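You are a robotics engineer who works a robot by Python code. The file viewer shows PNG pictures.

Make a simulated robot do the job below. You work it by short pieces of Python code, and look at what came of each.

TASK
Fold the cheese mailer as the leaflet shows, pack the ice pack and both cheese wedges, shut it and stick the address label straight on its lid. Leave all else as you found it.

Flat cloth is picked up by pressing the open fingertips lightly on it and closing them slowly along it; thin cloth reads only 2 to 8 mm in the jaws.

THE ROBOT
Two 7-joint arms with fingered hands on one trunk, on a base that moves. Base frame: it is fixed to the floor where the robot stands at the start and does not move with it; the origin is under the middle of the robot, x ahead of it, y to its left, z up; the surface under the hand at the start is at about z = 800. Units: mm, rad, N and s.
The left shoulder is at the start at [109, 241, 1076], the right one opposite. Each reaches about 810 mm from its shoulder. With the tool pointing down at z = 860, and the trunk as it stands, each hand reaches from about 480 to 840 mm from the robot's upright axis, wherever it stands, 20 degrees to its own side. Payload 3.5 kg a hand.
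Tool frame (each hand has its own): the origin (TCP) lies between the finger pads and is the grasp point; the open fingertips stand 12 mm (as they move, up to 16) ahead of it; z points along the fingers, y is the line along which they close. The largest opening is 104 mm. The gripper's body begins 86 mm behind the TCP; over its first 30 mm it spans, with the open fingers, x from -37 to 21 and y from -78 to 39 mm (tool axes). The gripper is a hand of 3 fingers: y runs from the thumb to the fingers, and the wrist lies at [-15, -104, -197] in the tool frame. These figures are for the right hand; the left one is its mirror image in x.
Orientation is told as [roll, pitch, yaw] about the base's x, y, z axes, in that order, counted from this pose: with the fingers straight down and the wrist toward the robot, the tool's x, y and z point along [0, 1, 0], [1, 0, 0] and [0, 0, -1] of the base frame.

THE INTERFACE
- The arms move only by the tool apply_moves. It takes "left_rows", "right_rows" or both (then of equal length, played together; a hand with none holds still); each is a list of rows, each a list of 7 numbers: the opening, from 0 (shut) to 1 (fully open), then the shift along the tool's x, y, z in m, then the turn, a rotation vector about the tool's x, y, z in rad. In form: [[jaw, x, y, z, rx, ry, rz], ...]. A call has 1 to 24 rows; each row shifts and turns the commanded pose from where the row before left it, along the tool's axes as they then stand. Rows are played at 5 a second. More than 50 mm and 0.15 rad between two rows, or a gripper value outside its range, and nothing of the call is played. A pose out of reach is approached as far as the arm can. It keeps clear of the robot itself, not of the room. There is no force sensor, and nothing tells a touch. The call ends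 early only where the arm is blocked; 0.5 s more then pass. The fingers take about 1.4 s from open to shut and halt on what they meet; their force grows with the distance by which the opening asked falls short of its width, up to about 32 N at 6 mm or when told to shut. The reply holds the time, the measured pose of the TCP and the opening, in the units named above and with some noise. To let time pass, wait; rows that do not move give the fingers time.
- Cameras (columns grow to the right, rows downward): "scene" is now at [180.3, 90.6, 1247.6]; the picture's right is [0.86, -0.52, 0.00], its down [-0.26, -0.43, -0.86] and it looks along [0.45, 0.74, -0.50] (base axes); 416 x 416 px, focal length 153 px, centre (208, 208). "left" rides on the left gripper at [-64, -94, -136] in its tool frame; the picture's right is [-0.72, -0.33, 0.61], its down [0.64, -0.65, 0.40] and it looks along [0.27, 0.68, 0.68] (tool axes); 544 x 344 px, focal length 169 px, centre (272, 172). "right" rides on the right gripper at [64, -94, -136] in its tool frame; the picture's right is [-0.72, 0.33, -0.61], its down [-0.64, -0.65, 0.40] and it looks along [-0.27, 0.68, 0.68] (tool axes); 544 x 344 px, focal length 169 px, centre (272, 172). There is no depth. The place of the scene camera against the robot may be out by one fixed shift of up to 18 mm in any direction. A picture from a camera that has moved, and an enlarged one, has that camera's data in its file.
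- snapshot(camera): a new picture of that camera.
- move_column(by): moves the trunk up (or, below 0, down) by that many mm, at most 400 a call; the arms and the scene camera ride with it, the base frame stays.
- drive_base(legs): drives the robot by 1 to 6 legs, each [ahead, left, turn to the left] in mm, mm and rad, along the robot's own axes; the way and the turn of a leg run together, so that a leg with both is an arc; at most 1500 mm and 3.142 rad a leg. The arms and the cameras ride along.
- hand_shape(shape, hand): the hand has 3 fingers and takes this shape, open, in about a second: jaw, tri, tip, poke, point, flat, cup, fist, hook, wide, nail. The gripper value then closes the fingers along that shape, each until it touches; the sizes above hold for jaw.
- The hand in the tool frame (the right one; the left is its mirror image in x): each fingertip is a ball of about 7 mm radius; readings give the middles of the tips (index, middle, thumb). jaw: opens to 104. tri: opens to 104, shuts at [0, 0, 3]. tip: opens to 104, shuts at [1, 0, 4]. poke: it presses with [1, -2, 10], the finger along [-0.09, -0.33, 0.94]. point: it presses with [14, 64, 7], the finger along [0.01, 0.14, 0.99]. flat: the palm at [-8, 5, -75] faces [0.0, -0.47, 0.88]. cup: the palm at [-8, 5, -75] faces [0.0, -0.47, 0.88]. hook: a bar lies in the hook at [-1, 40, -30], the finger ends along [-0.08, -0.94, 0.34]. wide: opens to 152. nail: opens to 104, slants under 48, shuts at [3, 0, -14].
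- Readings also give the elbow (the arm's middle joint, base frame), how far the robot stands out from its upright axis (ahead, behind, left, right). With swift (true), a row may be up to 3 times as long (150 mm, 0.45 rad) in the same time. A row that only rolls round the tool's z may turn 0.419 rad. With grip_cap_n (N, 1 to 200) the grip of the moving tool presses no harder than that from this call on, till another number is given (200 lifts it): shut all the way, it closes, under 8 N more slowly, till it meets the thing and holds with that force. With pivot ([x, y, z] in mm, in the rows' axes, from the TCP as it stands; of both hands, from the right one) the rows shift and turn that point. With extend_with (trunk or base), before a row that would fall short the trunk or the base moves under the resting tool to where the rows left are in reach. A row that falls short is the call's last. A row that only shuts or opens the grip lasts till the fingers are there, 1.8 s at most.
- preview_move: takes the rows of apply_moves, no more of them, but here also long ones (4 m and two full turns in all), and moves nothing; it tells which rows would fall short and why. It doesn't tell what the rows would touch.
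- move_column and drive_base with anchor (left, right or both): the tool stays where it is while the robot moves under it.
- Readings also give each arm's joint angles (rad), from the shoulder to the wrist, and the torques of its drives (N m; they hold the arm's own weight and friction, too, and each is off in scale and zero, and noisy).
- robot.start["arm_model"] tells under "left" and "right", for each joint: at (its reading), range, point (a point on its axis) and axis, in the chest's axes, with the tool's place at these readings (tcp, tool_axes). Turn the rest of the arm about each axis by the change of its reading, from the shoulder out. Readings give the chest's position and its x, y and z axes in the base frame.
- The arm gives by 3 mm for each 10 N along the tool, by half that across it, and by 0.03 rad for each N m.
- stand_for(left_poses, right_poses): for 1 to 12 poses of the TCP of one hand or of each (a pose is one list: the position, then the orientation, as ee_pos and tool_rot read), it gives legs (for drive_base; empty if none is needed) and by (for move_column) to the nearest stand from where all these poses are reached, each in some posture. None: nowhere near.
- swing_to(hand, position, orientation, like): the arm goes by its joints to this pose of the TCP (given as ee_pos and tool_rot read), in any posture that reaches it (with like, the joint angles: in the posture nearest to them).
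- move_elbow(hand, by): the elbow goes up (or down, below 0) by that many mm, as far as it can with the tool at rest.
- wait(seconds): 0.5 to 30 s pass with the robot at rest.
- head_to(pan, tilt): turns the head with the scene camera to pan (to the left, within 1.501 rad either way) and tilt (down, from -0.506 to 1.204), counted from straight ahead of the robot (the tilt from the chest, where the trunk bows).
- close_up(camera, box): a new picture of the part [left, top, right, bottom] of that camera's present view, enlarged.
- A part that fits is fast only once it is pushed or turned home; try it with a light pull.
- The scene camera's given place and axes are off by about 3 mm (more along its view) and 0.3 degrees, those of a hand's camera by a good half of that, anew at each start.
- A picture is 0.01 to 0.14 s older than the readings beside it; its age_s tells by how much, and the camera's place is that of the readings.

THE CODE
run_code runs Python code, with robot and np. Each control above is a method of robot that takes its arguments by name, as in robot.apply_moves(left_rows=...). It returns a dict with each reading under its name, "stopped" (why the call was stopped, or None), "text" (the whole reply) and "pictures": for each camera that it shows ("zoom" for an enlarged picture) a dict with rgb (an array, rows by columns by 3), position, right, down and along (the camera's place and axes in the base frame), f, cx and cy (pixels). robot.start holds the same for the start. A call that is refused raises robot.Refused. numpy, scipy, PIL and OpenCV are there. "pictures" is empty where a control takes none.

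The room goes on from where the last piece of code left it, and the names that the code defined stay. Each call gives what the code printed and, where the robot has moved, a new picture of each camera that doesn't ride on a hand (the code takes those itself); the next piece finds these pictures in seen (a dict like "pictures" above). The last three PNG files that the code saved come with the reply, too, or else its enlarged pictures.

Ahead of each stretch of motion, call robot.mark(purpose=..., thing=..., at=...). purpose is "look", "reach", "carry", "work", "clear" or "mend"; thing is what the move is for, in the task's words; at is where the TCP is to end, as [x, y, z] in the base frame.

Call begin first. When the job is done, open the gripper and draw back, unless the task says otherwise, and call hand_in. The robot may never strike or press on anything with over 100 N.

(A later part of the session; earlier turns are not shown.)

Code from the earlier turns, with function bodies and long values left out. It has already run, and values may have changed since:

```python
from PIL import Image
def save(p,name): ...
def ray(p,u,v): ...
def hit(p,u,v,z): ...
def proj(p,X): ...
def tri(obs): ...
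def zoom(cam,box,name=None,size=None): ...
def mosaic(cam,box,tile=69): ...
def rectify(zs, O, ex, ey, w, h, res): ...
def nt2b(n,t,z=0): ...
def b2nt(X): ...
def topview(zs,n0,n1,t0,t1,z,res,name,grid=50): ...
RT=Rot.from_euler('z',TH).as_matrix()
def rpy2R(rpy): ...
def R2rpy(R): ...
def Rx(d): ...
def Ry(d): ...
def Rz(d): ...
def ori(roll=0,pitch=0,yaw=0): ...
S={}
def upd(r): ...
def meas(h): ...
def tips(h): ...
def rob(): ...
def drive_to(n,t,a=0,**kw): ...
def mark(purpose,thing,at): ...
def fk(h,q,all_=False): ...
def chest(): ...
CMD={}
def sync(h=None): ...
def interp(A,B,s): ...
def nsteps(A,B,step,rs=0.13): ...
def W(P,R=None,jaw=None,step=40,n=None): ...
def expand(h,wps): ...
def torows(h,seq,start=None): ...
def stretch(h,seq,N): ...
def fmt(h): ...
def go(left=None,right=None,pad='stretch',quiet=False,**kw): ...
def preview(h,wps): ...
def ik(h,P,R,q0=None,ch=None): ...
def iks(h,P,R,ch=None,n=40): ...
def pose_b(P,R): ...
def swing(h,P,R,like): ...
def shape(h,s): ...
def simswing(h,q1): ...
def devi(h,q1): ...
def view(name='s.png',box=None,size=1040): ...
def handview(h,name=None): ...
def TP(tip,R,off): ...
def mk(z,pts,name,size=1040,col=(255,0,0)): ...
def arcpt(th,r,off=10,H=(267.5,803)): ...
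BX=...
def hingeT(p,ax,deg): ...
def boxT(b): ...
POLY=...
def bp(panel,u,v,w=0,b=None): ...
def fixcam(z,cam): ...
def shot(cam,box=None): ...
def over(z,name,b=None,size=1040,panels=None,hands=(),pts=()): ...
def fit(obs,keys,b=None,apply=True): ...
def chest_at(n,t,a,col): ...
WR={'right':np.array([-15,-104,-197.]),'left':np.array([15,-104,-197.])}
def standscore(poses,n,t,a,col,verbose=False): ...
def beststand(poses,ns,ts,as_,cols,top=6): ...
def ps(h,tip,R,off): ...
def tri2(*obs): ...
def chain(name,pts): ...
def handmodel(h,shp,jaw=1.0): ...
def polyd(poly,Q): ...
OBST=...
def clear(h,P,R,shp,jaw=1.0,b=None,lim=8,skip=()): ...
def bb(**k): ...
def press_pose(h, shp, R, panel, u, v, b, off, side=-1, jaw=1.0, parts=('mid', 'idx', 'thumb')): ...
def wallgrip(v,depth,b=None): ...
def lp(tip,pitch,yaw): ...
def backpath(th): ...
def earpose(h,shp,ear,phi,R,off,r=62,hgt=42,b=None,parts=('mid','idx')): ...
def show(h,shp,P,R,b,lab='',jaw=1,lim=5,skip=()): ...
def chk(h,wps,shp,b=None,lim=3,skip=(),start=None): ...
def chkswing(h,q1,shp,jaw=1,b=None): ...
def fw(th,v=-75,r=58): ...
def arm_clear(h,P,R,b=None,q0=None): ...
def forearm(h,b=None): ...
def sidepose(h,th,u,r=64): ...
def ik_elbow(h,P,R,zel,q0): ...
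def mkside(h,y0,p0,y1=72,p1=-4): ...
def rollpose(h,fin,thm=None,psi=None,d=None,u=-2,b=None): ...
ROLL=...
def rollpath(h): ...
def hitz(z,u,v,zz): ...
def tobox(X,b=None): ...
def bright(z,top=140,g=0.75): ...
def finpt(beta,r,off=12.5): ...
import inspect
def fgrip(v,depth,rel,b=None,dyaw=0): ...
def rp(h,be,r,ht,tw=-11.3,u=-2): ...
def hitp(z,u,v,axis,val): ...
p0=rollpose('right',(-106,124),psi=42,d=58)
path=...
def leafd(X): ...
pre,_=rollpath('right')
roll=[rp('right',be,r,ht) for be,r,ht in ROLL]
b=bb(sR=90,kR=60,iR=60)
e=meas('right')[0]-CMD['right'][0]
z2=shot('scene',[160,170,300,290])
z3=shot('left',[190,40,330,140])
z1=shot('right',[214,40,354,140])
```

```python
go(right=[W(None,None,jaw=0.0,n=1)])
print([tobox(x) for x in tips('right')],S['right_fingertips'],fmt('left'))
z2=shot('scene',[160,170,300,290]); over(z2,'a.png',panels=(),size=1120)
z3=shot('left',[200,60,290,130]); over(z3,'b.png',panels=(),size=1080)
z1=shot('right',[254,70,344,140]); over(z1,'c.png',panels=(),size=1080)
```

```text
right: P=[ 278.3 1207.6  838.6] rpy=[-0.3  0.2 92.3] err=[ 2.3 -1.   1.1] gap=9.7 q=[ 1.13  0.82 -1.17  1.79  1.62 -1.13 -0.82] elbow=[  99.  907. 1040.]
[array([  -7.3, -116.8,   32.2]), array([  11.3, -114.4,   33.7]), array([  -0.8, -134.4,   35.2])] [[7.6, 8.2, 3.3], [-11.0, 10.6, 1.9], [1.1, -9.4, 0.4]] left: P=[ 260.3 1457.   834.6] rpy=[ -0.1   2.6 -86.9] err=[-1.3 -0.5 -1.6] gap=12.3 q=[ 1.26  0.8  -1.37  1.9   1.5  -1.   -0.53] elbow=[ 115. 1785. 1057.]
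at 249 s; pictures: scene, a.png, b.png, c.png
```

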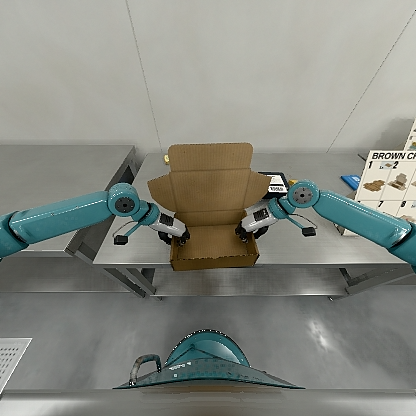

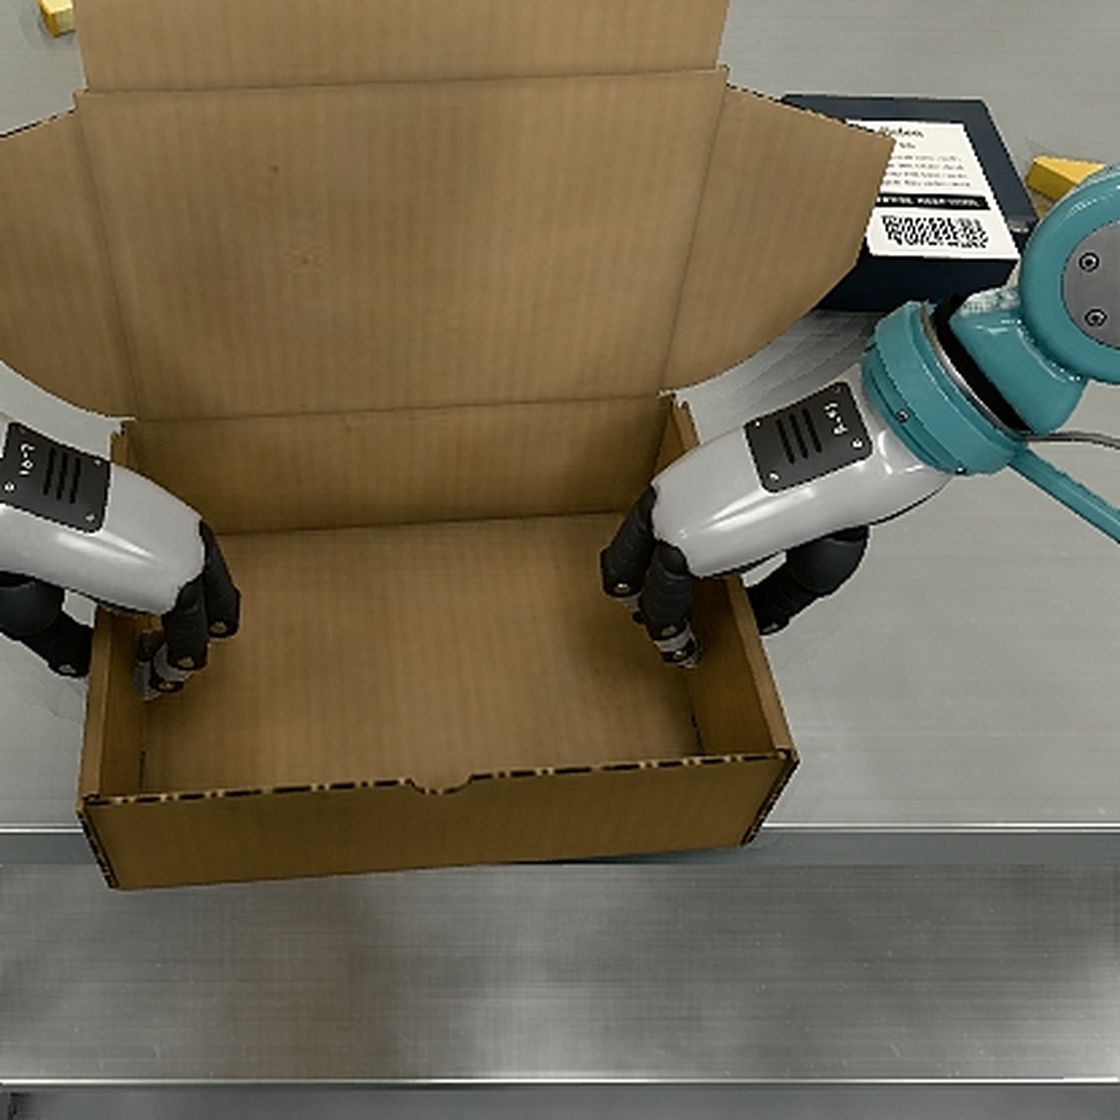

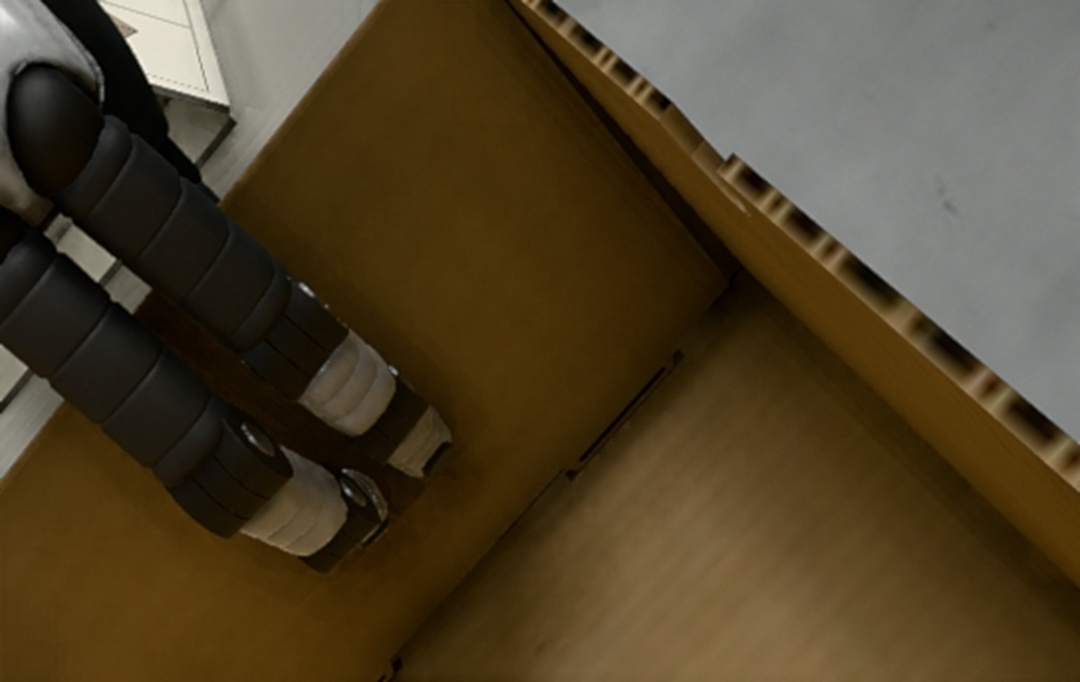

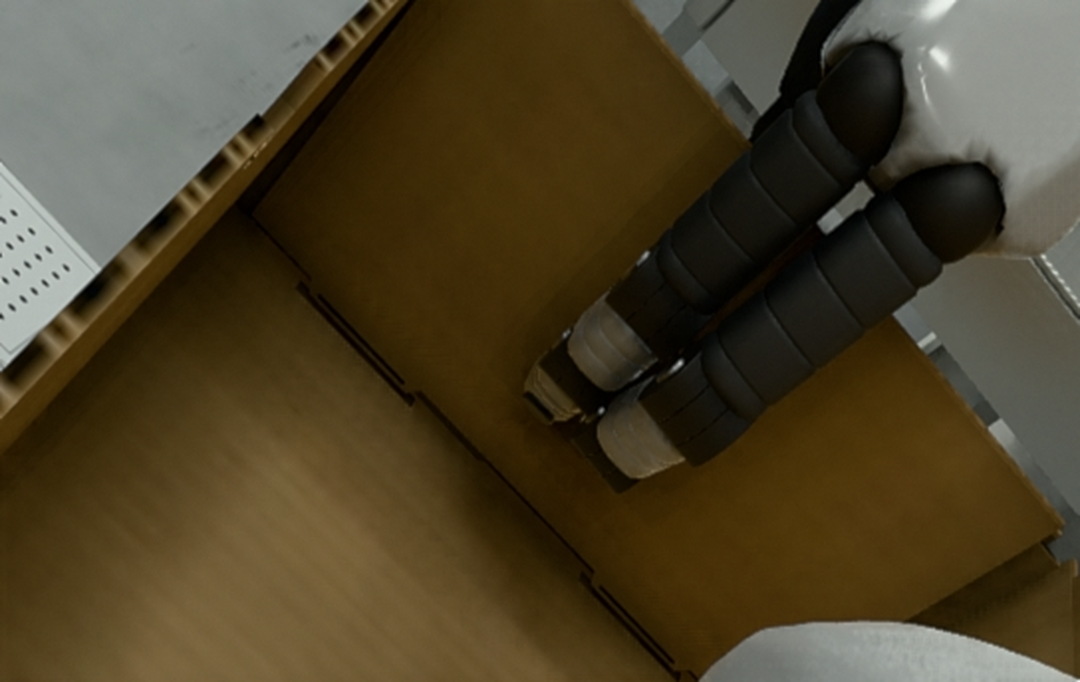

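```python
BX.update(sR=90,kR=90,iR=90,eBR=90,eFR=90,eBL=90,eFL=90)
obs=[(z2,'front',(-163,123),(88,799)),(z2,'front',(-163,-123),(790,752)),(z2,'base',(-85.5,123),(120,889)),(z2,'base',(-85.5,-123),(745,843)),(z2,'back',(163,123),(120,421)),(z2,'back',(163,-123),(672,394)),(z2,'lid',(325,116),(78,94)),(z2,'lid',(325,-116),(722,70))]
fit(obs,['n','t','yaw','front','back','lid'])
c0=np.array([BX['n'],BX['t'],803]);c1=np.array([305,1333,803.])
def carry(h,f,dz):
    P,R=meas(h);Q=Rz(-BX['yaw']*f);return W(c0+(c1-c0)*f+Q@(P-c0)+[0,0,dz],Q@R,step=12)
wl=[carry('left',.15,3),carry('left',.85,3),carry('left',1,0)];wr=[carry('right',.15,3),carry('right',.85,3),carry('right',1,0)]
mark('carry','cheese mailer',wr[-1]['P'])
go(left=wl,right=wr)
BX.update(n=305,t=1333,yaw=0)
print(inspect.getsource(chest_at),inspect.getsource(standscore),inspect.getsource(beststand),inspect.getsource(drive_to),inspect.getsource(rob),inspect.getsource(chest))
view('a.png')
```

```text
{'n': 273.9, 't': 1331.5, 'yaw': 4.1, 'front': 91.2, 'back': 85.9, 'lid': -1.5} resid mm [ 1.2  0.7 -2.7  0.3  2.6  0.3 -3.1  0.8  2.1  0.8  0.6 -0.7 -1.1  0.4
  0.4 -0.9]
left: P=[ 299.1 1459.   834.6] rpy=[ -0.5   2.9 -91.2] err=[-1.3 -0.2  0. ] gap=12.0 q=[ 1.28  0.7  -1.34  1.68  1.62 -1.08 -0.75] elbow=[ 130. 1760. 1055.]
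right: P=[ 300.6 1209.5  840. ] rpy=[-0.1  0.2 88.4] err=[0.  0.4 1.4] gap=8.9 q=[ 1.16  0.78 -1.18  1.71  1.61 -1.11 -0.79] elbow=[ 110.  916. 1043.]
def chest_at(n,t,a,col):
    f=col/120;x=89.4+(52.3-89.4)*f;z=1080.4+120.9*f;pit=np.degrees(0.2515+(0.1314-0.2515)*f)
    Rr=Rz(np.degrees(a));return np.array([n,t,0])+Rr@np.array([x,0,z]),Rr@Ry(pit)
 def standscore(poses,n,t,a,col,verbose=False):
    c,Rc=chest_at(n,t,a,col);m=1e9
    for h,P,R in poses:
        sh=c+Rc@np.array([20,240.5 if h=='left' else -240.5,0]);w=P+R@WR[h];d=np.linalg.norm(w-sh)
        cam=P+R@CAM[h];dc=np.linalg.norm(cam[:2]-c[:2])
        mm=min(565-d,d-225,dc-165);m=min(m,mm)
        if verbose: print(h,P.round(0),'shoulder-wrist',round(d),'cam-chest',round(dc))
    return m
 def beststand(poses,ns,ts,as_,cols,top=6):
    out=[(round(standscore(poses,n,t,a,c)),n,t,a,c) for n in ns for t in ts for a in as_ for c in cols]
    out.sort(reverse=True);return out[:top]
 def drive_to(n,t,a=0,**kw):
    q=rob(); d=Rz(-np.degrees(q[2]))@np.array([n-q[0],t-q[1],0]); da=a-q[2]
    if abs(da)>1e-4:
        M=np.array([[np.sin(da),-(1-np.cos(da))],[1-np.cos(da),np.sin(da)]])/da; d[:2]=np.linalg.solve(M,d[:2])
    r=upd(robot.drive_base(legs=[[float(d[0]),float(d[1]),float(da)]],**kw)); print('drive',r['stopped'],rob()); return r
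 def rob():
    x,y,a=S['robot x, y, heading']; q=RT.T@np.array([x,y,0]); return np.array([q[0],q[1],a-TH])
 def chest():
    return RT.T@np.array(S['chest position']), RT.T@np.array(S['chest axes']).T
at 250 s; pictures: scene, a.png
```

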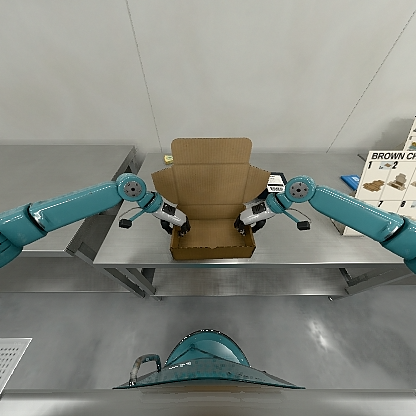

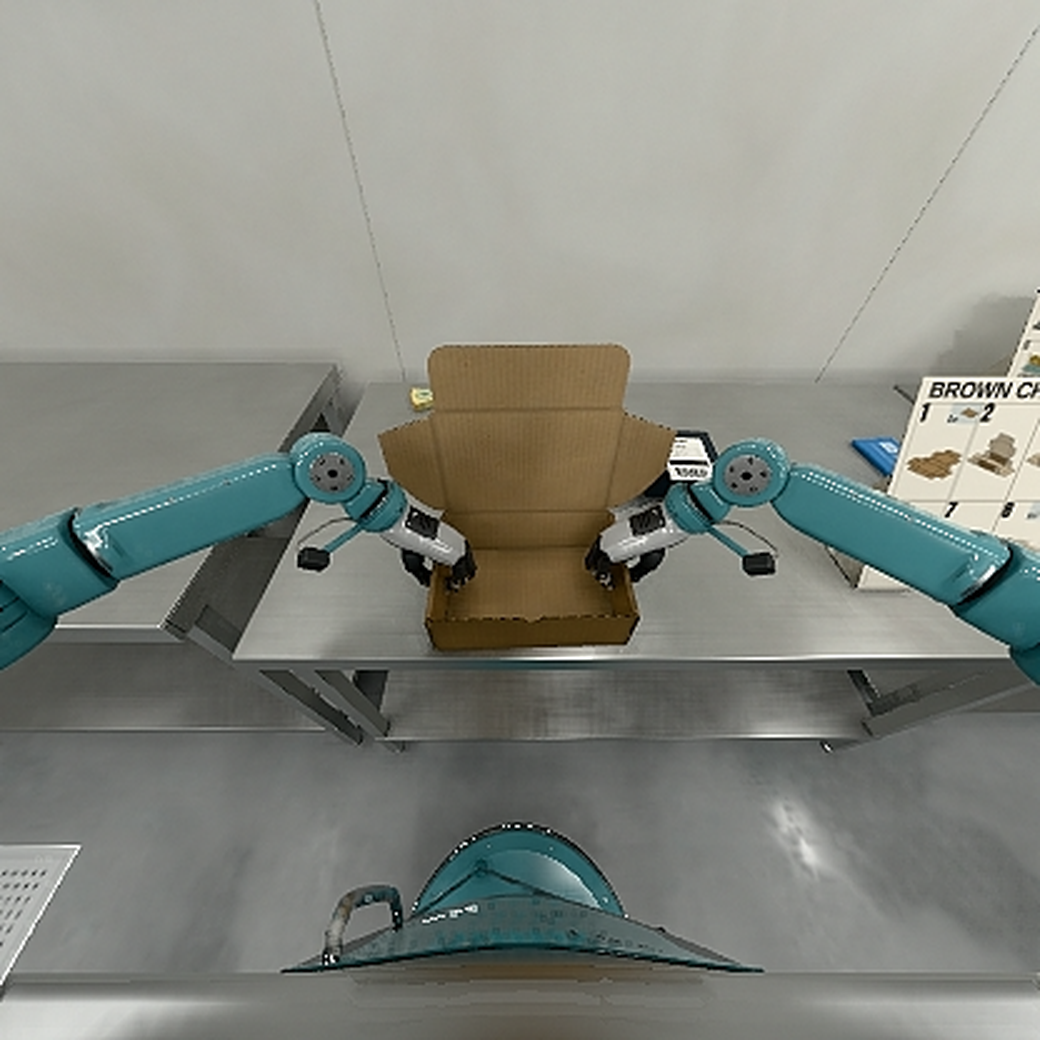

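```python
st=robot.start['pictures']
Image.fromarray(st['scene']['rgb']).resize((1040,1040),Image.LANCZOS).save('a.png')
Image.fromarray(st['left']['rgb']).resize((1088,688),Image.LANCZOS).save('b.png')
zs=shot('scene',[326,140,396,210]);over(zs,'c.png',panels=(),size=980)
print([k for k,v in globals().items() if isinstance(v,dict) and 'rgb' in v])
for k,v in list(globals().items()):
    if isinstance(v,dict) and 'rgb' in v: print(k,(RT.T@np.array(v['position'])).round(),(RT.T@np.array(v['along'])).round(2),round(v['f']),v['rgb'].shape)
```

```text
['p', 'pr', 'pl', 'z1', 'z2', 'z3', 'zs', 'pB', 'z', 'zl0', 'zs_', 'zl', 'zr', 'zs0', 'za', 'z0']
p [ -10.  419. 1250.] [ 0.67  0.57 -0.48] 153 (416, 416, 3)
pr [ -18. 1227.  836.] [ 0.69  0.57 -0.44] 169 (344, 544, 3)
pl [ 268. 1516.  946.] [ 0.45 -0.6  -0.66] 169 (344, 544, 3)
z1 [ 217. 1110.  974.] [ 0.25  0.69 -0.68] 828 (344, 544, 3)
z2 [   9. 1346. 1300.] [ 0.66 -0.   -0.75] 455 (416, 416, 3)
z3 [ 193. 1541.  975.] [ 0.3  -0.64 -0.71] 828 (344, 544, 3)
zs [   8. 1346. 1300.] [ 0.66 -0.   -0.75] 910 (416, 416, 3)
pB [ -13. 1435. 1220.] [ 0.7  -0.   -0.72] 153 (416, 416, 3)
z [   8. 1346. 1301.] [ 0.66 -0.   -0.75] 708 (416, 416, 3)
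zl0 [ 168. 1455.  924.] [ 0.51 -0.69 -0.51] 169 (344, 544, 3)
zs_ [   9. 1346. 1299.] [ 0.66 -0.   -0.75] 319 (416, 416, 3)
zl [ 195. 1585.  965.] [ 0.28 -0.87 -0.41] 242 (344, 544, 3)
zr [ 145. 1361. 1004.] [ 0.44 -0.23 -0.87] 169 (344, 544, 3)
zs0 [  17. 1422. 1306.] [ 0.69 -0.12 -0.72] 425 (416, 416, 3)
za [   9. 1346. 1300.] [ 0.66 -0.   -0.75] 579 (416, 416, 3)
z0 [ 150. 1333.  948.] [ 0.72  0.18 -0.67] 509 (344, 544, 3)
at 250 s; pictures: a.png, b.png, c.png
```

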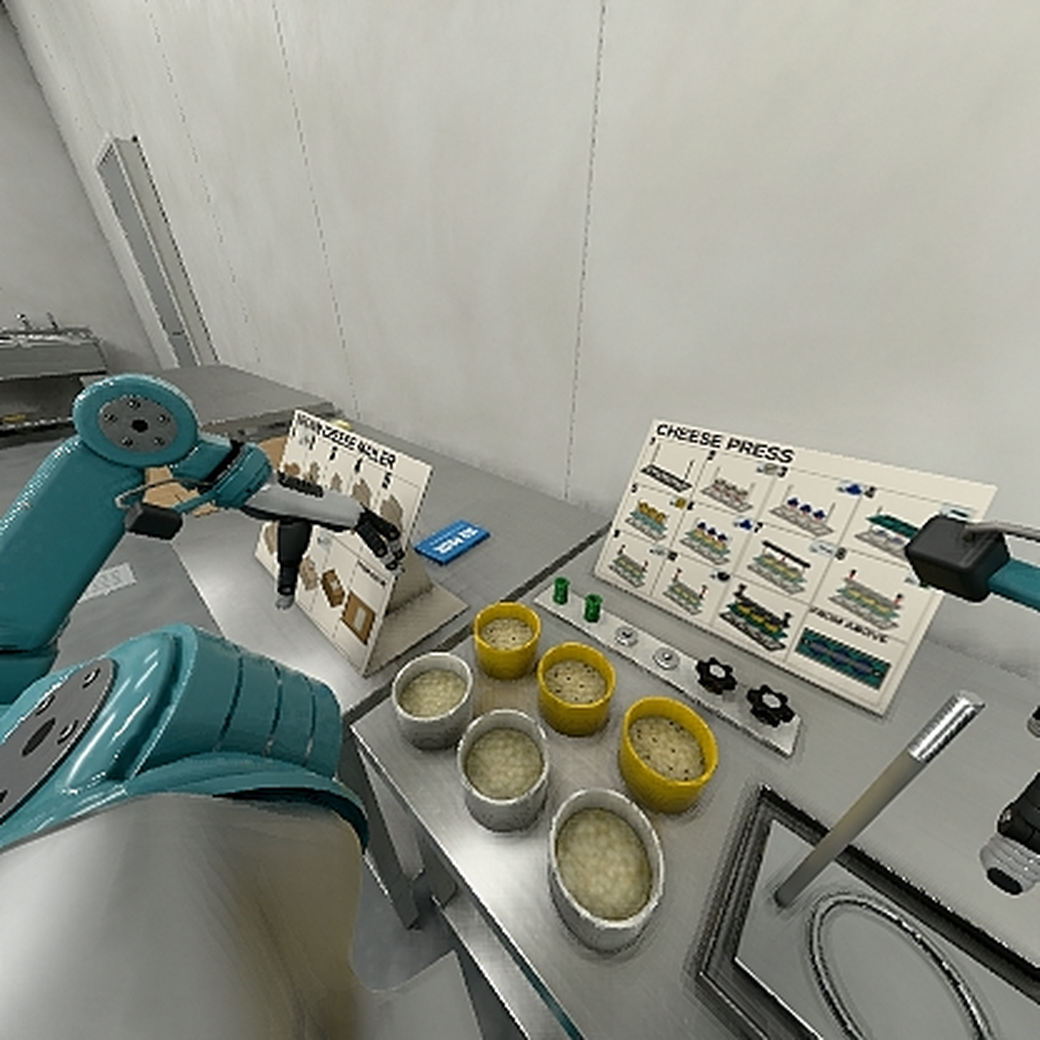

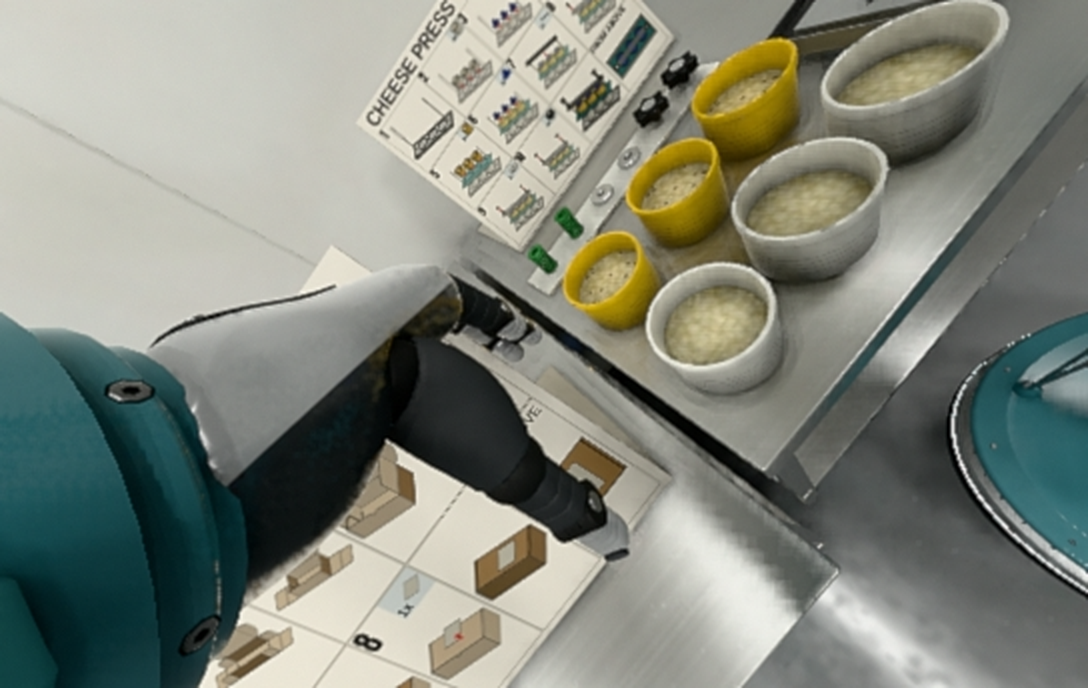

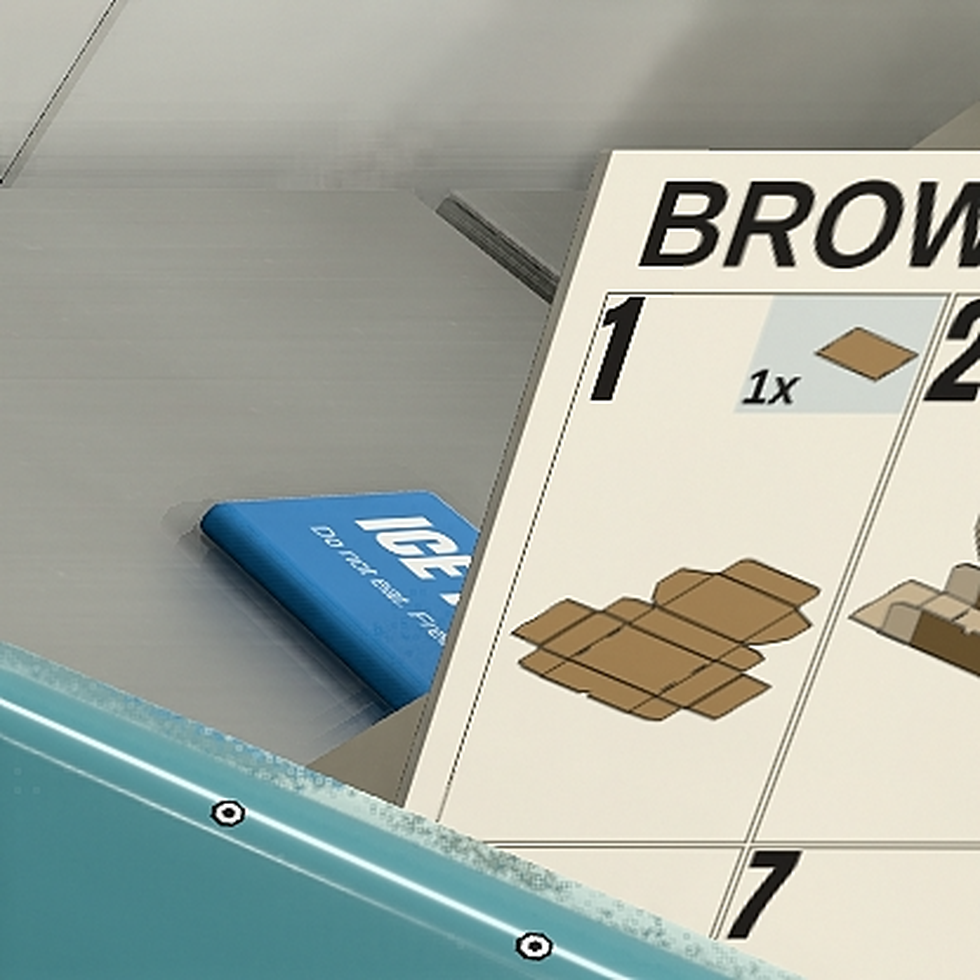

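```python
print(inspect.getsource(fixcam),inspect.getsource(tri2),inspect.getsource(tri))
s0=dict(st['scene']);s0['k']=2.5
im=Image.fromarray(s0['rgb']).crop((150,195,210,255)).resize((960,960),Image.LANCZOS);im.save('a.png')
print('ice',[hitz(s0,u,v,820).round() for u,v in((415,545),(462,521),(490,533),(444,561))])
print('ice now',[hitz(zs,u,v,820).round() for u,v in((212,504),(432,491),(412,680))],[hitz(zs,u,v,802).round() for u,v in((202,535),(390,712))])
print('leaf',[hitz(s0,u,v,zz).round() for u,v,zz in((297,410,1065),(432,462,1065),(365,672,803),(467,608,803),(255,560,803))])
def tri3(obs):
    A=np.zeros((3,3));bv=np.zeros(3);L=[]
    for z,u,v in obs:
        d=RT.T@ray(z,u/z['k'],v/z['k']);d/=np.linalg.norm(d);o=RT.T@np.asarray(z['position']);M=np.eye(3)-np.outer(d,d);A+=M;bv+=M@o;L.append((M,o))
    X=np.linalg.solve(A,bv);return X.round(1),[round(float(np.linalg.norm(M@(X-o))),1) for M,o in L]
print(tri3([(s0,297,410),(zs,611,151)]),tri3([(s0,462,521),(zs,212,504)]),tri3([(s0,490,533),(zs,432,491)]))
```

```text
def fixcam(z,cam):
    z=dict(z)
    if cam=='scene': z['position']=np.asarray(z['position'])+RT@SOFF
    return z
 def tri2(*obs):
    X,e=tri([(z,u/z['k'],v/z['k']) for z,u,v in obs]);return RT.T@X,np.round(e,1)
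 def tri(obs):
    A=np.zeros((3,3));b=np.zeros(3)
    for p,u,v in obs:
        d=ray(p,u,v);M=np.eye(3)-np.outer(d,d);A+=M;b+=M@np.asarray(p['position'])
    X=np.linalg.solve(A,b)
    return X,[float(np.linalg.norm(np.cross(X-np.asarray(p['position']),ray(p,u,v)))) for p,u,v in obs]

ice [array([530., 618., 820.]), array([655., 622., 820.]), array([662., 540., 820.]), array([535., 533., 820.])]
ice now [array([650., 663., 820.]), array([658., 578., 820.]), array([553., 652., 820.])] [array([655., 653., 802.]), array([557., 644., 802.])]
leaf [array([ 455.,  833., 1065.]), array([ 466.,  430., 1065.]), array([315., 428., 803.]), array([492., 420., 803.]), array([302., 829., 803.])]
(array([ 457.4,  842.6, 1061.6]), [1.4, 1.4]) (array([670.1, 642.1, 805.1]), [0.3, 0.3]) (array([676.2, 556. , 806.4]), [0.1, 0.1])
at 250 s; pictures: a.png
```

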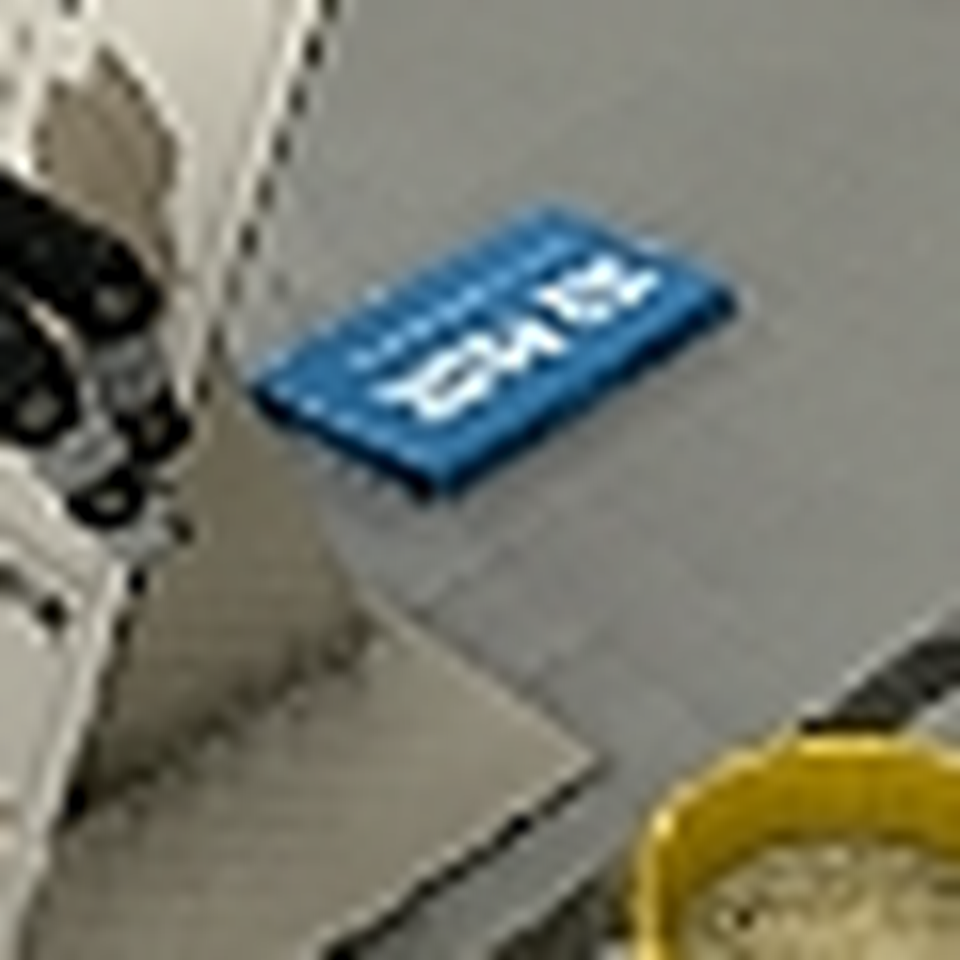

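```python
for h in('left','right'):
    c,Rc=chest();p_,r_,pts,ax=fk(h,np.array(S[h+'_joint angles']),True);X=[c+Rc@x for x in pts]
    print(h,[x.round() for x in X],np.linalg.norm(X[3]-X[1]).round(),np.linalg.norm(X[5]-X[3]).round())
def shoulder(h,ch): return ch[0]+ch[1]@np.array([20,240.5 if h=='left' else -240.5,0])
def elbowpred(h,P,R,ch,down=16,L1=298,L2=280):
    sh=shoulder(h,ch);w=P+R@WR[h];d=np.linalg.norm(w-sh);u=(w-sh)/d
    a=(L1**2-L2**2+d*d)/(2*d);r=np.sqrt(max(L1**2-a*a,0))
    o=np.cross([0,0,1],u)*(1 if h=='left' else -1);o/=np.linalg.norm(o);dn=np.cross(u,o);dn*=-np.sign(dn[2])
    return sh,sh+a*u+r*(np.cos(np.radians(down))*o+np.sin(np.radians(down))*dn),w,d
def seg(a,b,n=14): return np.array([a+(b-a)*s for s in np.linspace(0,1,n)])
def leafdist(X):
    a=np.array([305,0,803.]);b=np.array([460,0,1063.]);u=(b-a)/np.linalg.norm(b-a);X=np.atleast_2d(X);Y=X*[1,0,1]
    s=np.clip((Y-a)@u,0,np.linalg.norm(b-a));d=np.linalg.norm(Y-a-s[:,None]*u,axis=1);dt=np.maximum(0,np.maximum(X[:,1]-848,420-X[:,1]));d1=np.hypot(d,dt)-3
    a=np.array([490,0,803.]);b=np.array([440,0,1030.]);u=(b-a)/np.linalg.norm(b-a)
    s=np.clip((Y-a)@u,0,np.linalg.norm(b-a));d=np.linalg.norm(Y-a-s[:,None]*u,axis=1);dt=np.maximum(0,np.maximum(X[:,1]-810,450-X[:,1]))
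    return np.minimum(d1,np.hypot(d,dt))
for k in('leaf1','leaf2','leaf3'): OBST.pop(k,None)
def envdist(X,r,b=None,skip=()):
    T=boxT(b or BX);out={}
    for pn,poly in POLY.items():
        if pn in skip or pn[0] in 'eki': continue
        L=(X-T[pn][:3,3])@T[pn][:3,:3];out[pn]=(np.hypot(polyd(poly,L[:,:2]),np.abs(L[:,2]+1.5))-r).min()
    for on,(lo,hi) in OBST.items():
        if on in skip: continue
        out[on]=(np.linalg.norm(np.maximum(0,np.maximum(np.array(lo)-X,X-np.array(hi))),axis=1)-r).min()
    out['leaf']=(leafdist(X)-r).min();return out
def armenv(sh,el,w,b=None):
    X=np.r_[seg(sh,el),seg(el,w)];r=np.r_[np.linspace(70,55,14),np.linspace(52,46,14)];o=envdist(X,r,b);k=min(o,key=o.get);return k,round(o[k])
def handenv(h,P,R,shp='jaw',jaw=1,b=None,skip=()):
    N,C,r=handmodel(h,shp,jaw);o=envdist(np.array(P)+C@R.T,r,b,skip);k=min(o,key=o.get);return k,round(o[k])
ch=chest()
for h in('left','right'): print(elbowpred(h,*meas(h),ch),RT.T@np.array(S[h+'_elbow']))
ICE=np.array([607,594,806.]);Ri=ori(yaw=-87)
out=[]
for n in(-70,-40):
  for t in(950,1000,1050,1100,1150):
    for a in(-0.7,-0.9,-1.1,-1.3):
      for col in(80,):
        ch=chest_at(n,t,a,col);sh,el,w,d=elbowpred('left',ICE+[0,0,5],Ri,ch)
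        if d<555: out.append((armenv(sh,el,w)[::-1],n,t,a,col,round(d),el.round()))
for o in sorted(out,key=lambda o:-o[0][0])[:14]: print(o)
```

```text
left [array([ -94., 1521., 1158.]), array([ -94., 1588., 1158.]), array([ -32., 1646., 1128.]), array([ 132., 1762., 1056.]), array([ 206., 1705., 1043.]), array([ 316., 1552., 1036.]), array([ 315., 1521.,  990.])] 303.0 280.0
right [array([ -94., 1174., 1158.]), array([ -94., 1107., 1158.]), array([ -40., 1043., 1123.]), array([ 108.,  914., 1041.]), array([ 187.,  964., 1032.]), array([ 312., 1106., 1036.]), array([ 313., 1139.,  992.])] 303.0 280.0
(array([ -94.215, 1587.838, 1158.37 ]), array([ 124.186, 1754.671, 1043.167]), array([ 317.757, 1552.467, 1036.503]), np.float64(431.0725972269324)) [ 130.239 1759.738 1055.4  ]
(array([ -94.095, 1106.824, 1158.274]), array([ 105.016,  917.73 , 1042.506]), array([ 312.252, 1105.953, 1037.444]), np.float64(423.9325042855633)) [ 109.774  915.852 1043.5  ]
((23, 'leaf'), -40, 950, -1.3, 80, 489, array([ 487.,  945., 1039.]))
((21, 'leaf'), -40, 1000, -1.3, 80, 515, array([ 488.,  944., 1045.]))
((19, 'leaf'), -40, 950, -1.1, 80, 517, array([ 486.,  943., 1046.]))
((9, 'leaf'), -40, 1050, -1.3, 80, 544, array([ 477.,  937., 1054.]))
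((7, 'leaf'), -40, 1000, -1.1, 80, 546, array([ 474.,  935., 1055.]))
((-1, 'leaf'), -70, 950, -1.3, 80, 514, array([ 460.,  928., 1045.]))
((-7, 'leaf'), -70, 1000, -1.3, 80, 539, array([ 457.,  924., 1052.]))
((-7, 'leaf'), -40, 950, -0.9, 80, 554, array([ 460.,  925., 1059.]))
((-9, 'leaf'), -70, 950, -1.1, 80, 540, array([ 455.,  923., 1053.]))
at 250 s; pictures: none, as the robot has not moved
```

```python
out=[]
for n in(-40,):
  for t in(750,800,850,900,950,1000):
    for a in(-1.1,-1.3,-1.5):
      for col in(80,160,240):
       for roll in(0,):
        Ri=ori(yaw=-87,roll=roll)
        ch=chest_at(n,t,a,col);sh,el,w,d=elbowpred('left',ICE+[5,0,5],Ri,ch)
        if d<555: out.append((armenv(sh,el,w)[::-1],n,t,a,col,round(d),el.round(),sh.round()))
for o in sorted(out,key=lambda o:-o[0][0])[:16]: print(o)
print(robot.stand_for(left_poses=[pose_b(ICE+[0,0,5],ori(yaw=-87))]))
```

```text
((23, 'leaf'), -40, 950, -1.3, 80, 493, array([ 488.,  943., 1040.]), array([ 214.,  933., 1158.]))
((22, 'leaf'), -40, 900, -1.1, 80, 495, array([ 486.,  942., 1040.]), array([ 213.,  934., 1158.]))
((20, 'leaf'), -40, 1000, -1.3, 80, 519, array([ 488.,  942., 1046.]), array([ 214.,  983., 1158.]))
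((19, 'leaf'), -40, 950, -1.1, 80, 521, array([ 486.,  940., 1047.]), array([ 213.,  984., 1158.]))
((18, 'leaf'), -40, 900, -1.3, 80, 471, array([ 480.,  939., 1036.]), array([ 214.,  883., 1158.]))
((17, 'leaf'), -40, 850, -1.1, 80, 473, array([ 479.,  938., 1036.]), array([ 213.,  884., 1158.]))
((16, 'leaf'), -40, 1000, -1.5, 80, 500, array([ 480.,  938., 1042.]), array([ 206.,  933., 1158.]))
((12, 'leaf'), -40, 950, -1.5, 80, 479, array([ 473.,  934., 1037.]), array([ 206.,  883., 1158.]))
((8, 'leaf'), -40, 800, -1.1, 80, 456, array([ 466.,  930., 1033.]), array([ 213.,  834., 1158.]))
((8, 'leaf'), -40, 850, -1.3, 80, 454, array([ 467.,  931., 1033.]), array([ 214.,  833., 1158.]))
((5, 'leaf'), -40, 1000, -1.1, 80, 550, array([ 473.,  931., 1056.]), array([ 213., 1034., 1158.]))
((3, 'leaf'), -40, 900, -1.5, 80, 462, array([ 460.,  926., 1034.]), array([ 206.,  833., 1158.]))
((-2, 'leaf'), -40, 900, -1.5, 240, 555, array([ 439.,  864., 1141.]), array([ 202.,  882., 1322.]))
((-7, 'leaf'), -40, 800, -1.3, 80, 442, array([ 448.,  917., 1031.]), array([ 214.,  783., 1158.]))
((-7, 'leaf'), -40, 800, -1.3, 240, 541, array([ 433.,  860., 1137.]), array([ 201.,  830., 1322.]))
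((-7, 'leaf'), -40, 850, -1.5, 240, 540, array([ 434.,  862., 1136.]), array([ 202.,  832., 1322.]))
{'stopped': None, 'text': 'legs: [[150.0, -600.0, 0.0], [0.0, 0.0, -0.524]]\nby: -100.0', 'legs': [[150.0, -600.0, 0.0], [0.0, 0.0, -0.524]], 'by': -100.0, 'pictures': {}}
at 250 s; pictures: scene
```

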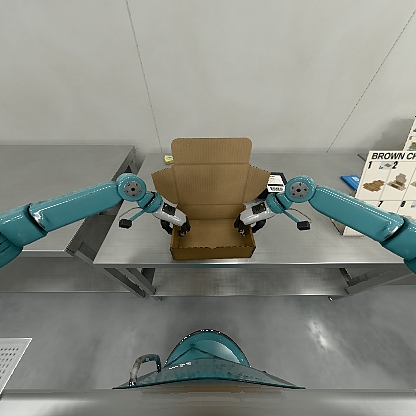

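```python
out=[]
for n in(-40,):
  for t in(850,900,950,1000,1050):
    for a in(-0.9,-1.1,-1.3):
      for col in(-60,-30,0,40):
        Ri=ori(yaw=-87)
        ch=chest_at(n,t,a,col);sh,el,w,d=elbowpred('left',ICE+[5,0,5],Ri,ch)
        if d<555: out.append((armenv(sh,el,w)[::-1],n,t,a,col,round(d),el.round(),sh.round()))
for o in sorted(out,key=lambda o:-o[0][0])[:20]: print(o)
z=shot('scene',[266,150,416,300]);over(z,'a.png',panels=(),size=1050)
```

```text
((57, 'disp'), -40, 950, -0.9, -30, 506, array([509., 954., 987.]), array([ 222., 1007., 1045.]))
((56, 'disp'), -40, 1050, -1.3, -30, 501, array([512., 955., 986.]), array([ 223., 1001., 1045.]))
((55, 'disp'), -40, 1000, -1.1, -30, 500, array([516., 957., 986.]), array([ 228., 1004., 1045.]))
((51, 'leaf'), -40, 1000, -1.1, 0, 511, array([ 507.,  954., 1003.]), array([ 224., 1012., 1075.]))
((51, 'leaf'), -40, 1050, -1.1, -30, 532, array([503., 952., 994.]), array([ 228., 1054., 1045.]))
((49, 'disp'), -40, 1000, -0.9, -60, 528, array([507., 952., 978.]), array([ 227., 1050., 1014.]))
((49, 'leaf'), -40, 1050, -1.3, 0, 512, array([ 504.,  953., 1004.]), array([ 221., 1010., 1075.]))
((48, 'leaf'), -40, 950, -1.1, 0, 482, array([511., 956., 997.]), array([ 224.,  962., 1075.]))
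((46, 'leaf'), -40, 900, -0.9, 0, 489, array([504., 952., 998.]), array([ 216.,  964., 1075.]))
((46, 'leaf'), -40, 950, -1.1, -30, 471, array([519., 957., 979.]), array([ 228.,  954., 1045.]))
((46, 'leaf'), -40, 1000, -1.3, 0, 483, array([508., 954., 997.]), array([ 221.,  960., 1075.]))
((46, 'disp'), -40, 1050, -1.1, -60, 522, array([513., 955., 977.]), array([ 232., 1046., 1014.]))
((45, 'leaf'), -40, 900, -0.9, -30, 478, array([513., 955., 981.]), array([ 222.,  957., 1045.]))
((44, 'leaf'), -40, 950, -0.9, 0, 518, array([ 498.,  950., 1005.]), array([ 216., 1014., 1075.]))
((44, 'leaf'), -40, 1000, -0.9, -30, 538, array([495., 948., 997.]), array([ 222., 1057., 1045.]))
((44, 'leaf'), -40, 1000, -1.3, -30, 473, array([514., 956., 980.]), array([ 223.,  951., 1045.]))
((41, 'disp'), -40, 950, -0.9, -60, 496, array([519., 956., 970.]), array([ 227., 1000., 1014.]))
((41, 'disp'), -40, 1050, -1.3, -60, 493, array([518., 956., 969.]), array([ 226.,  992., 1014.]))
((39, 'leaf'), -40, 950, -1.1, 40, 500, array([ 500.,  950., 1021.]), array([ 218.,  973., 1117.]))
((39, 'disp'), -40, 1000, -1.1, -60, 490, array([524., 958., 969.]), array([ 232.,  996., 1014.]))
at 250 s; pictures: a.png
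```

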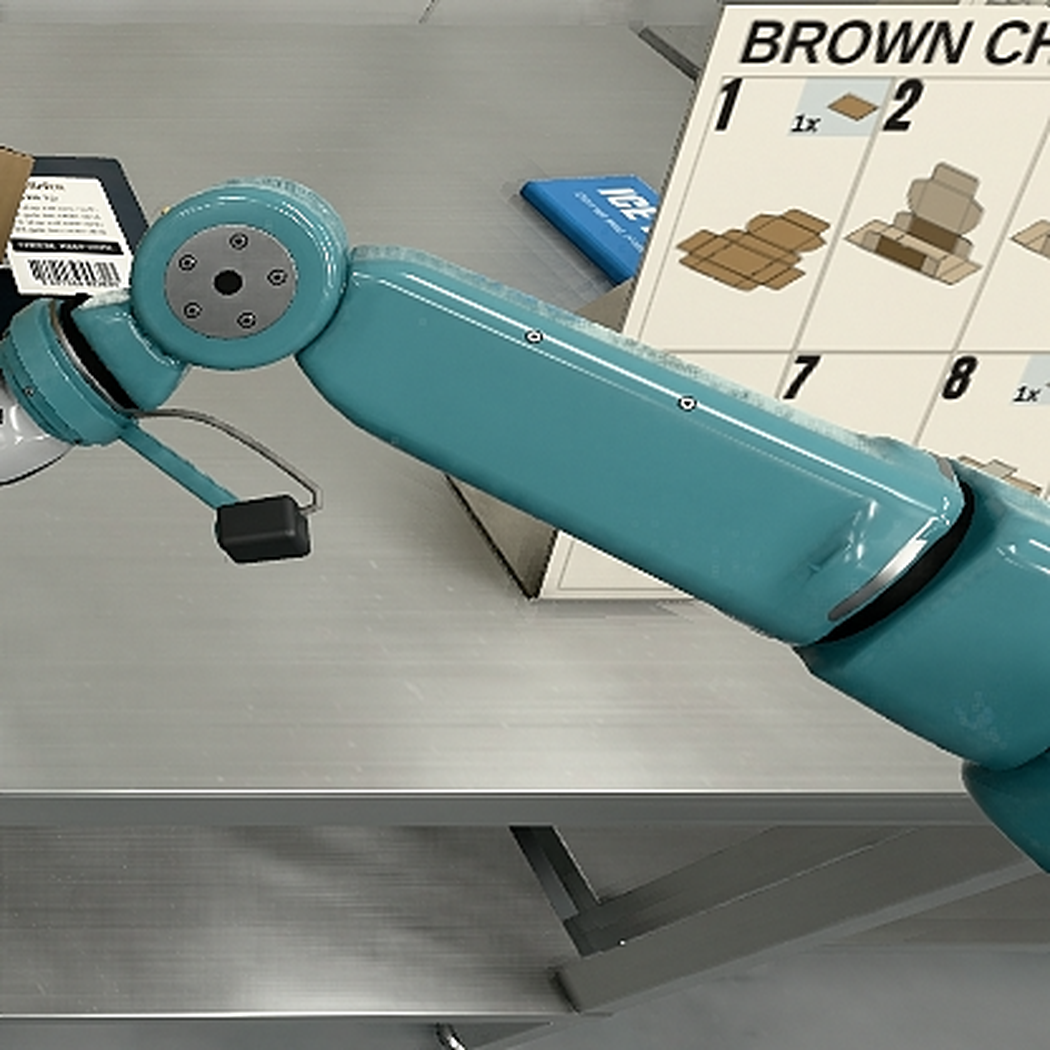

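```python
def arcpts(q0,q1,n=16):
    d=Rz(-np.degrees(q0[2]))@np.array([q1[0]-q0[0],q1[1]-q0[1],0]);da=q1[2]-q0[2]
    Mf=lambda a: np.eye(2) if abs(a)<1e-6 else np.array([[np.sin(a),-(1-np.cos(a))],[1-np.cos(a),np.sin(a)]])/a
    v=np.linalg.solve(Mf(da),d[:2]);out=[]
    for s in np.linspace(0,1,n):
        p=Rz(np.degrees(q0[2]))[:2,:2]@(Mf(da*s)@v*s);out.append(np.array([q0[0]+p[0],q0[1]+p[1],q0[2]+da*s]))
    return out
def ride(X,q0,q): 
    return (np.atleast_2d(X)-[q0[0],q0[1],0])@Rz(np.degrees(q[2]-q0[2])).T+[q[0],q[1],0]
def armpts(h,P=None,R=None,el=None,ch=None,shp='jaw',jaw=1,extra=None):
    ch=ch or chest()
    if P is None: P,R=meas(h);el=RT.T@np.array(S[h+'_elbow'])
    sh,e2,w,d=elbowpred(h,P,R,ch);el=e2 if el is None else el
    N,C,r=handmodel(h,shp,jaw);X=np.r_[seg(sh,el),seg(el,w),P+C@R.T];rr=np.r_[np.linspace(70,55,14),np.linspace(52,46,14),r];nm=np.r_[['upper']*14,['fore']*14,N]
    if extra is not None: X=np.r_[X,P+np.array(extra)@R.T];rr=np.r_[rr,[5]*len(extra)];nm=np.r_[nm,['load']*len(extra)]
    return X,rr,nm
def worst(X,rr,nm,lim=60,b=None,skip=()):
    out={}
    for k in dict.fromkeys(nm):
        o=envdist(X[nm==k],rr[nm==k],b,skip)
        for kk,v in o.items():
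            if v<lim: out[f'{k}/{kk}']=round(v)
    return out
def drivechk(qs,arms,lim=60):
    q0=qs[0];res={}
    for a,b_ in zip(qs[:-1],qs[1:]):
        pts=arcpts(a,b_);print('max n',max(p[0] for p in pts).round())
        for i,q in enumerate(pts):
            for h,(X,rr,nm) in arms.items():
                for k,v in worst(ride(X,q0,q),rr,nm,lim).items():
                    if h+':'+k not in res or v<res[h+':'+k][0]: res[h+':'+k]=(v,i)
    print(res)
q0=rob();qA=np.array([-40,990,-1.1])
PA=np.array([607,640,1175.]);RA=ori(yaw=-87)
PL=ride(PA,qA,q0)[0];RL=Rz(np.degrees(q0[2]-qA[2]))@RA;print(q0,PL,elbowpred('left',PL,RL,chest()))
PR=np.array([205,1150,930.]);RR=ori(yaw=80,pitch=-5)
drivechk([q0,qA],{'L':armpts('left',PL,RL),'R':armpts('right',PR,RR)})
Pl,Rl=CMD['left'];Pr,Rr=CMD['right']
wl=[W(Pl,Rl,jaw=0.35,n=1),W(Pl+[0,0,62],Rl),W((295,1540,985),ori(yaw=-75),jaw=0.6),W((350,1690,1110),ori(yaw=-45),jaw=0.9),W(PL,RL,jaw=1.0)]
wr=[W(Pr,Rr,jaw=0.35,n=1),W(Pr+[0,0,62],Rr),W((270,1180,925),ori(yaw=85,pitch=-2)),W(PR,RR,jaw=0.6)]
for h,w in(('left',wl),('right',wr)):
    res={}
    for i,s in enumerate(expand(h,w)):
        for k,v in worst(*armpts(h,s[0],s[1],jaw=s[2]),lim=35,skip=('base','table')).items():
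            if k not in res or v<res[k][0]: res[k]=(v,i)
    print(h,res);preview(h,w)
```

```text
[-169.689 1348.115   -0.001] [ 436.128 1765.362 1175.   ] (array([ -94.215, 1587.838, 1158.37 ]), array([  99.393, 1797.593, 1243.942]), array([ 347.251, 1821.415, 1372.   ]), np.float64(543.2207537176164))
max n -33.0
{'R:mid/front': (43, 0), 'R:mid/sR': (41, 0), 'R:idx/front': (44, 0), 'R:idx/sR': (43, 0), 'L:upper/tuck': (50, 11)}
left {'palm/sL': (32, 0), 'mid/sL': (19, 0), 'idx/sL': (19, 0), 'thumb/sL': (18, 0)}
left every row is in reach
left fingertips at the last pose, as now bent (base frame): [[-77.0, 1807.0, 1172.0], [-75.0, 1819.0, 1175.0], [-94.0, 1812.0, 1172.0]]
right {'mid/sR': (21, 0), 'idx/sR': (21, 0), 'thumb/sR': (16, 0)}
right every row is in reach
right fingertips at the last pose, as now bent (base frame): [[-137.0, 1170.0, 929.0], [-123.0, 1172.0, 930.0], [-130.0, 1152.0, 929.0]]
at 250 s; pictures: scene
```

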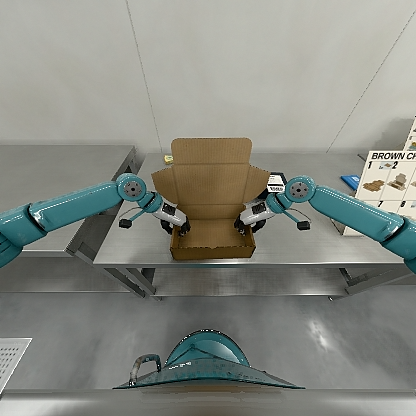

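```python
mark('clear','cheese mailer',Pl+[0,0,62])
go(left=wl[:1],right=wr[:1],quiet=True)
go(left=[dict(wl[1],step=25)],right=[dict(wr[1],step=25)],quiet=True)
mark('reach','ice pack',PL)
go(left=[dict(w,step=48) for w in wl[2:]],right=wr[2:])
drivechk([rob(),qA],{'L':armpts('left'),'R':armpts('right')})
z2=shot('scene',[150,130,290,270]); over(z2,'a.png',size=1120)
```

```text
left: P=[ 437.6 1760.7 1175.9] rpy=[  0.3   0.3 -24.1] err=[ 1.5 -4.7  0.9] gap=98.4 q=[ 1.98  0.86 -1.13  0.95  1.53 -1.56 -0.31] elbow=[ 111. 1803. 1219.]
right: P=[ 204.7 1151.8  931.4] rpy=[-0.2 -4.8 80.3] err=[-0.3  1.8  1.4] gap=60.9 q=[ 1.13  1.27 -1.03  2.25  1.78 -1.   -0.58] elbow=[   6.  827. 1105.]
max n -33.0
{'R:mid/front': (44, 0), 'R:mid/sR': (42, 0), 'R:idx/front': (45, 0), 'R:idx/sR': (44, 0), 'L:upper/tuck': (32, 10), 'L:fore/tuck': (53, 8)}
at 257 s; pictures: scene, a.png
```

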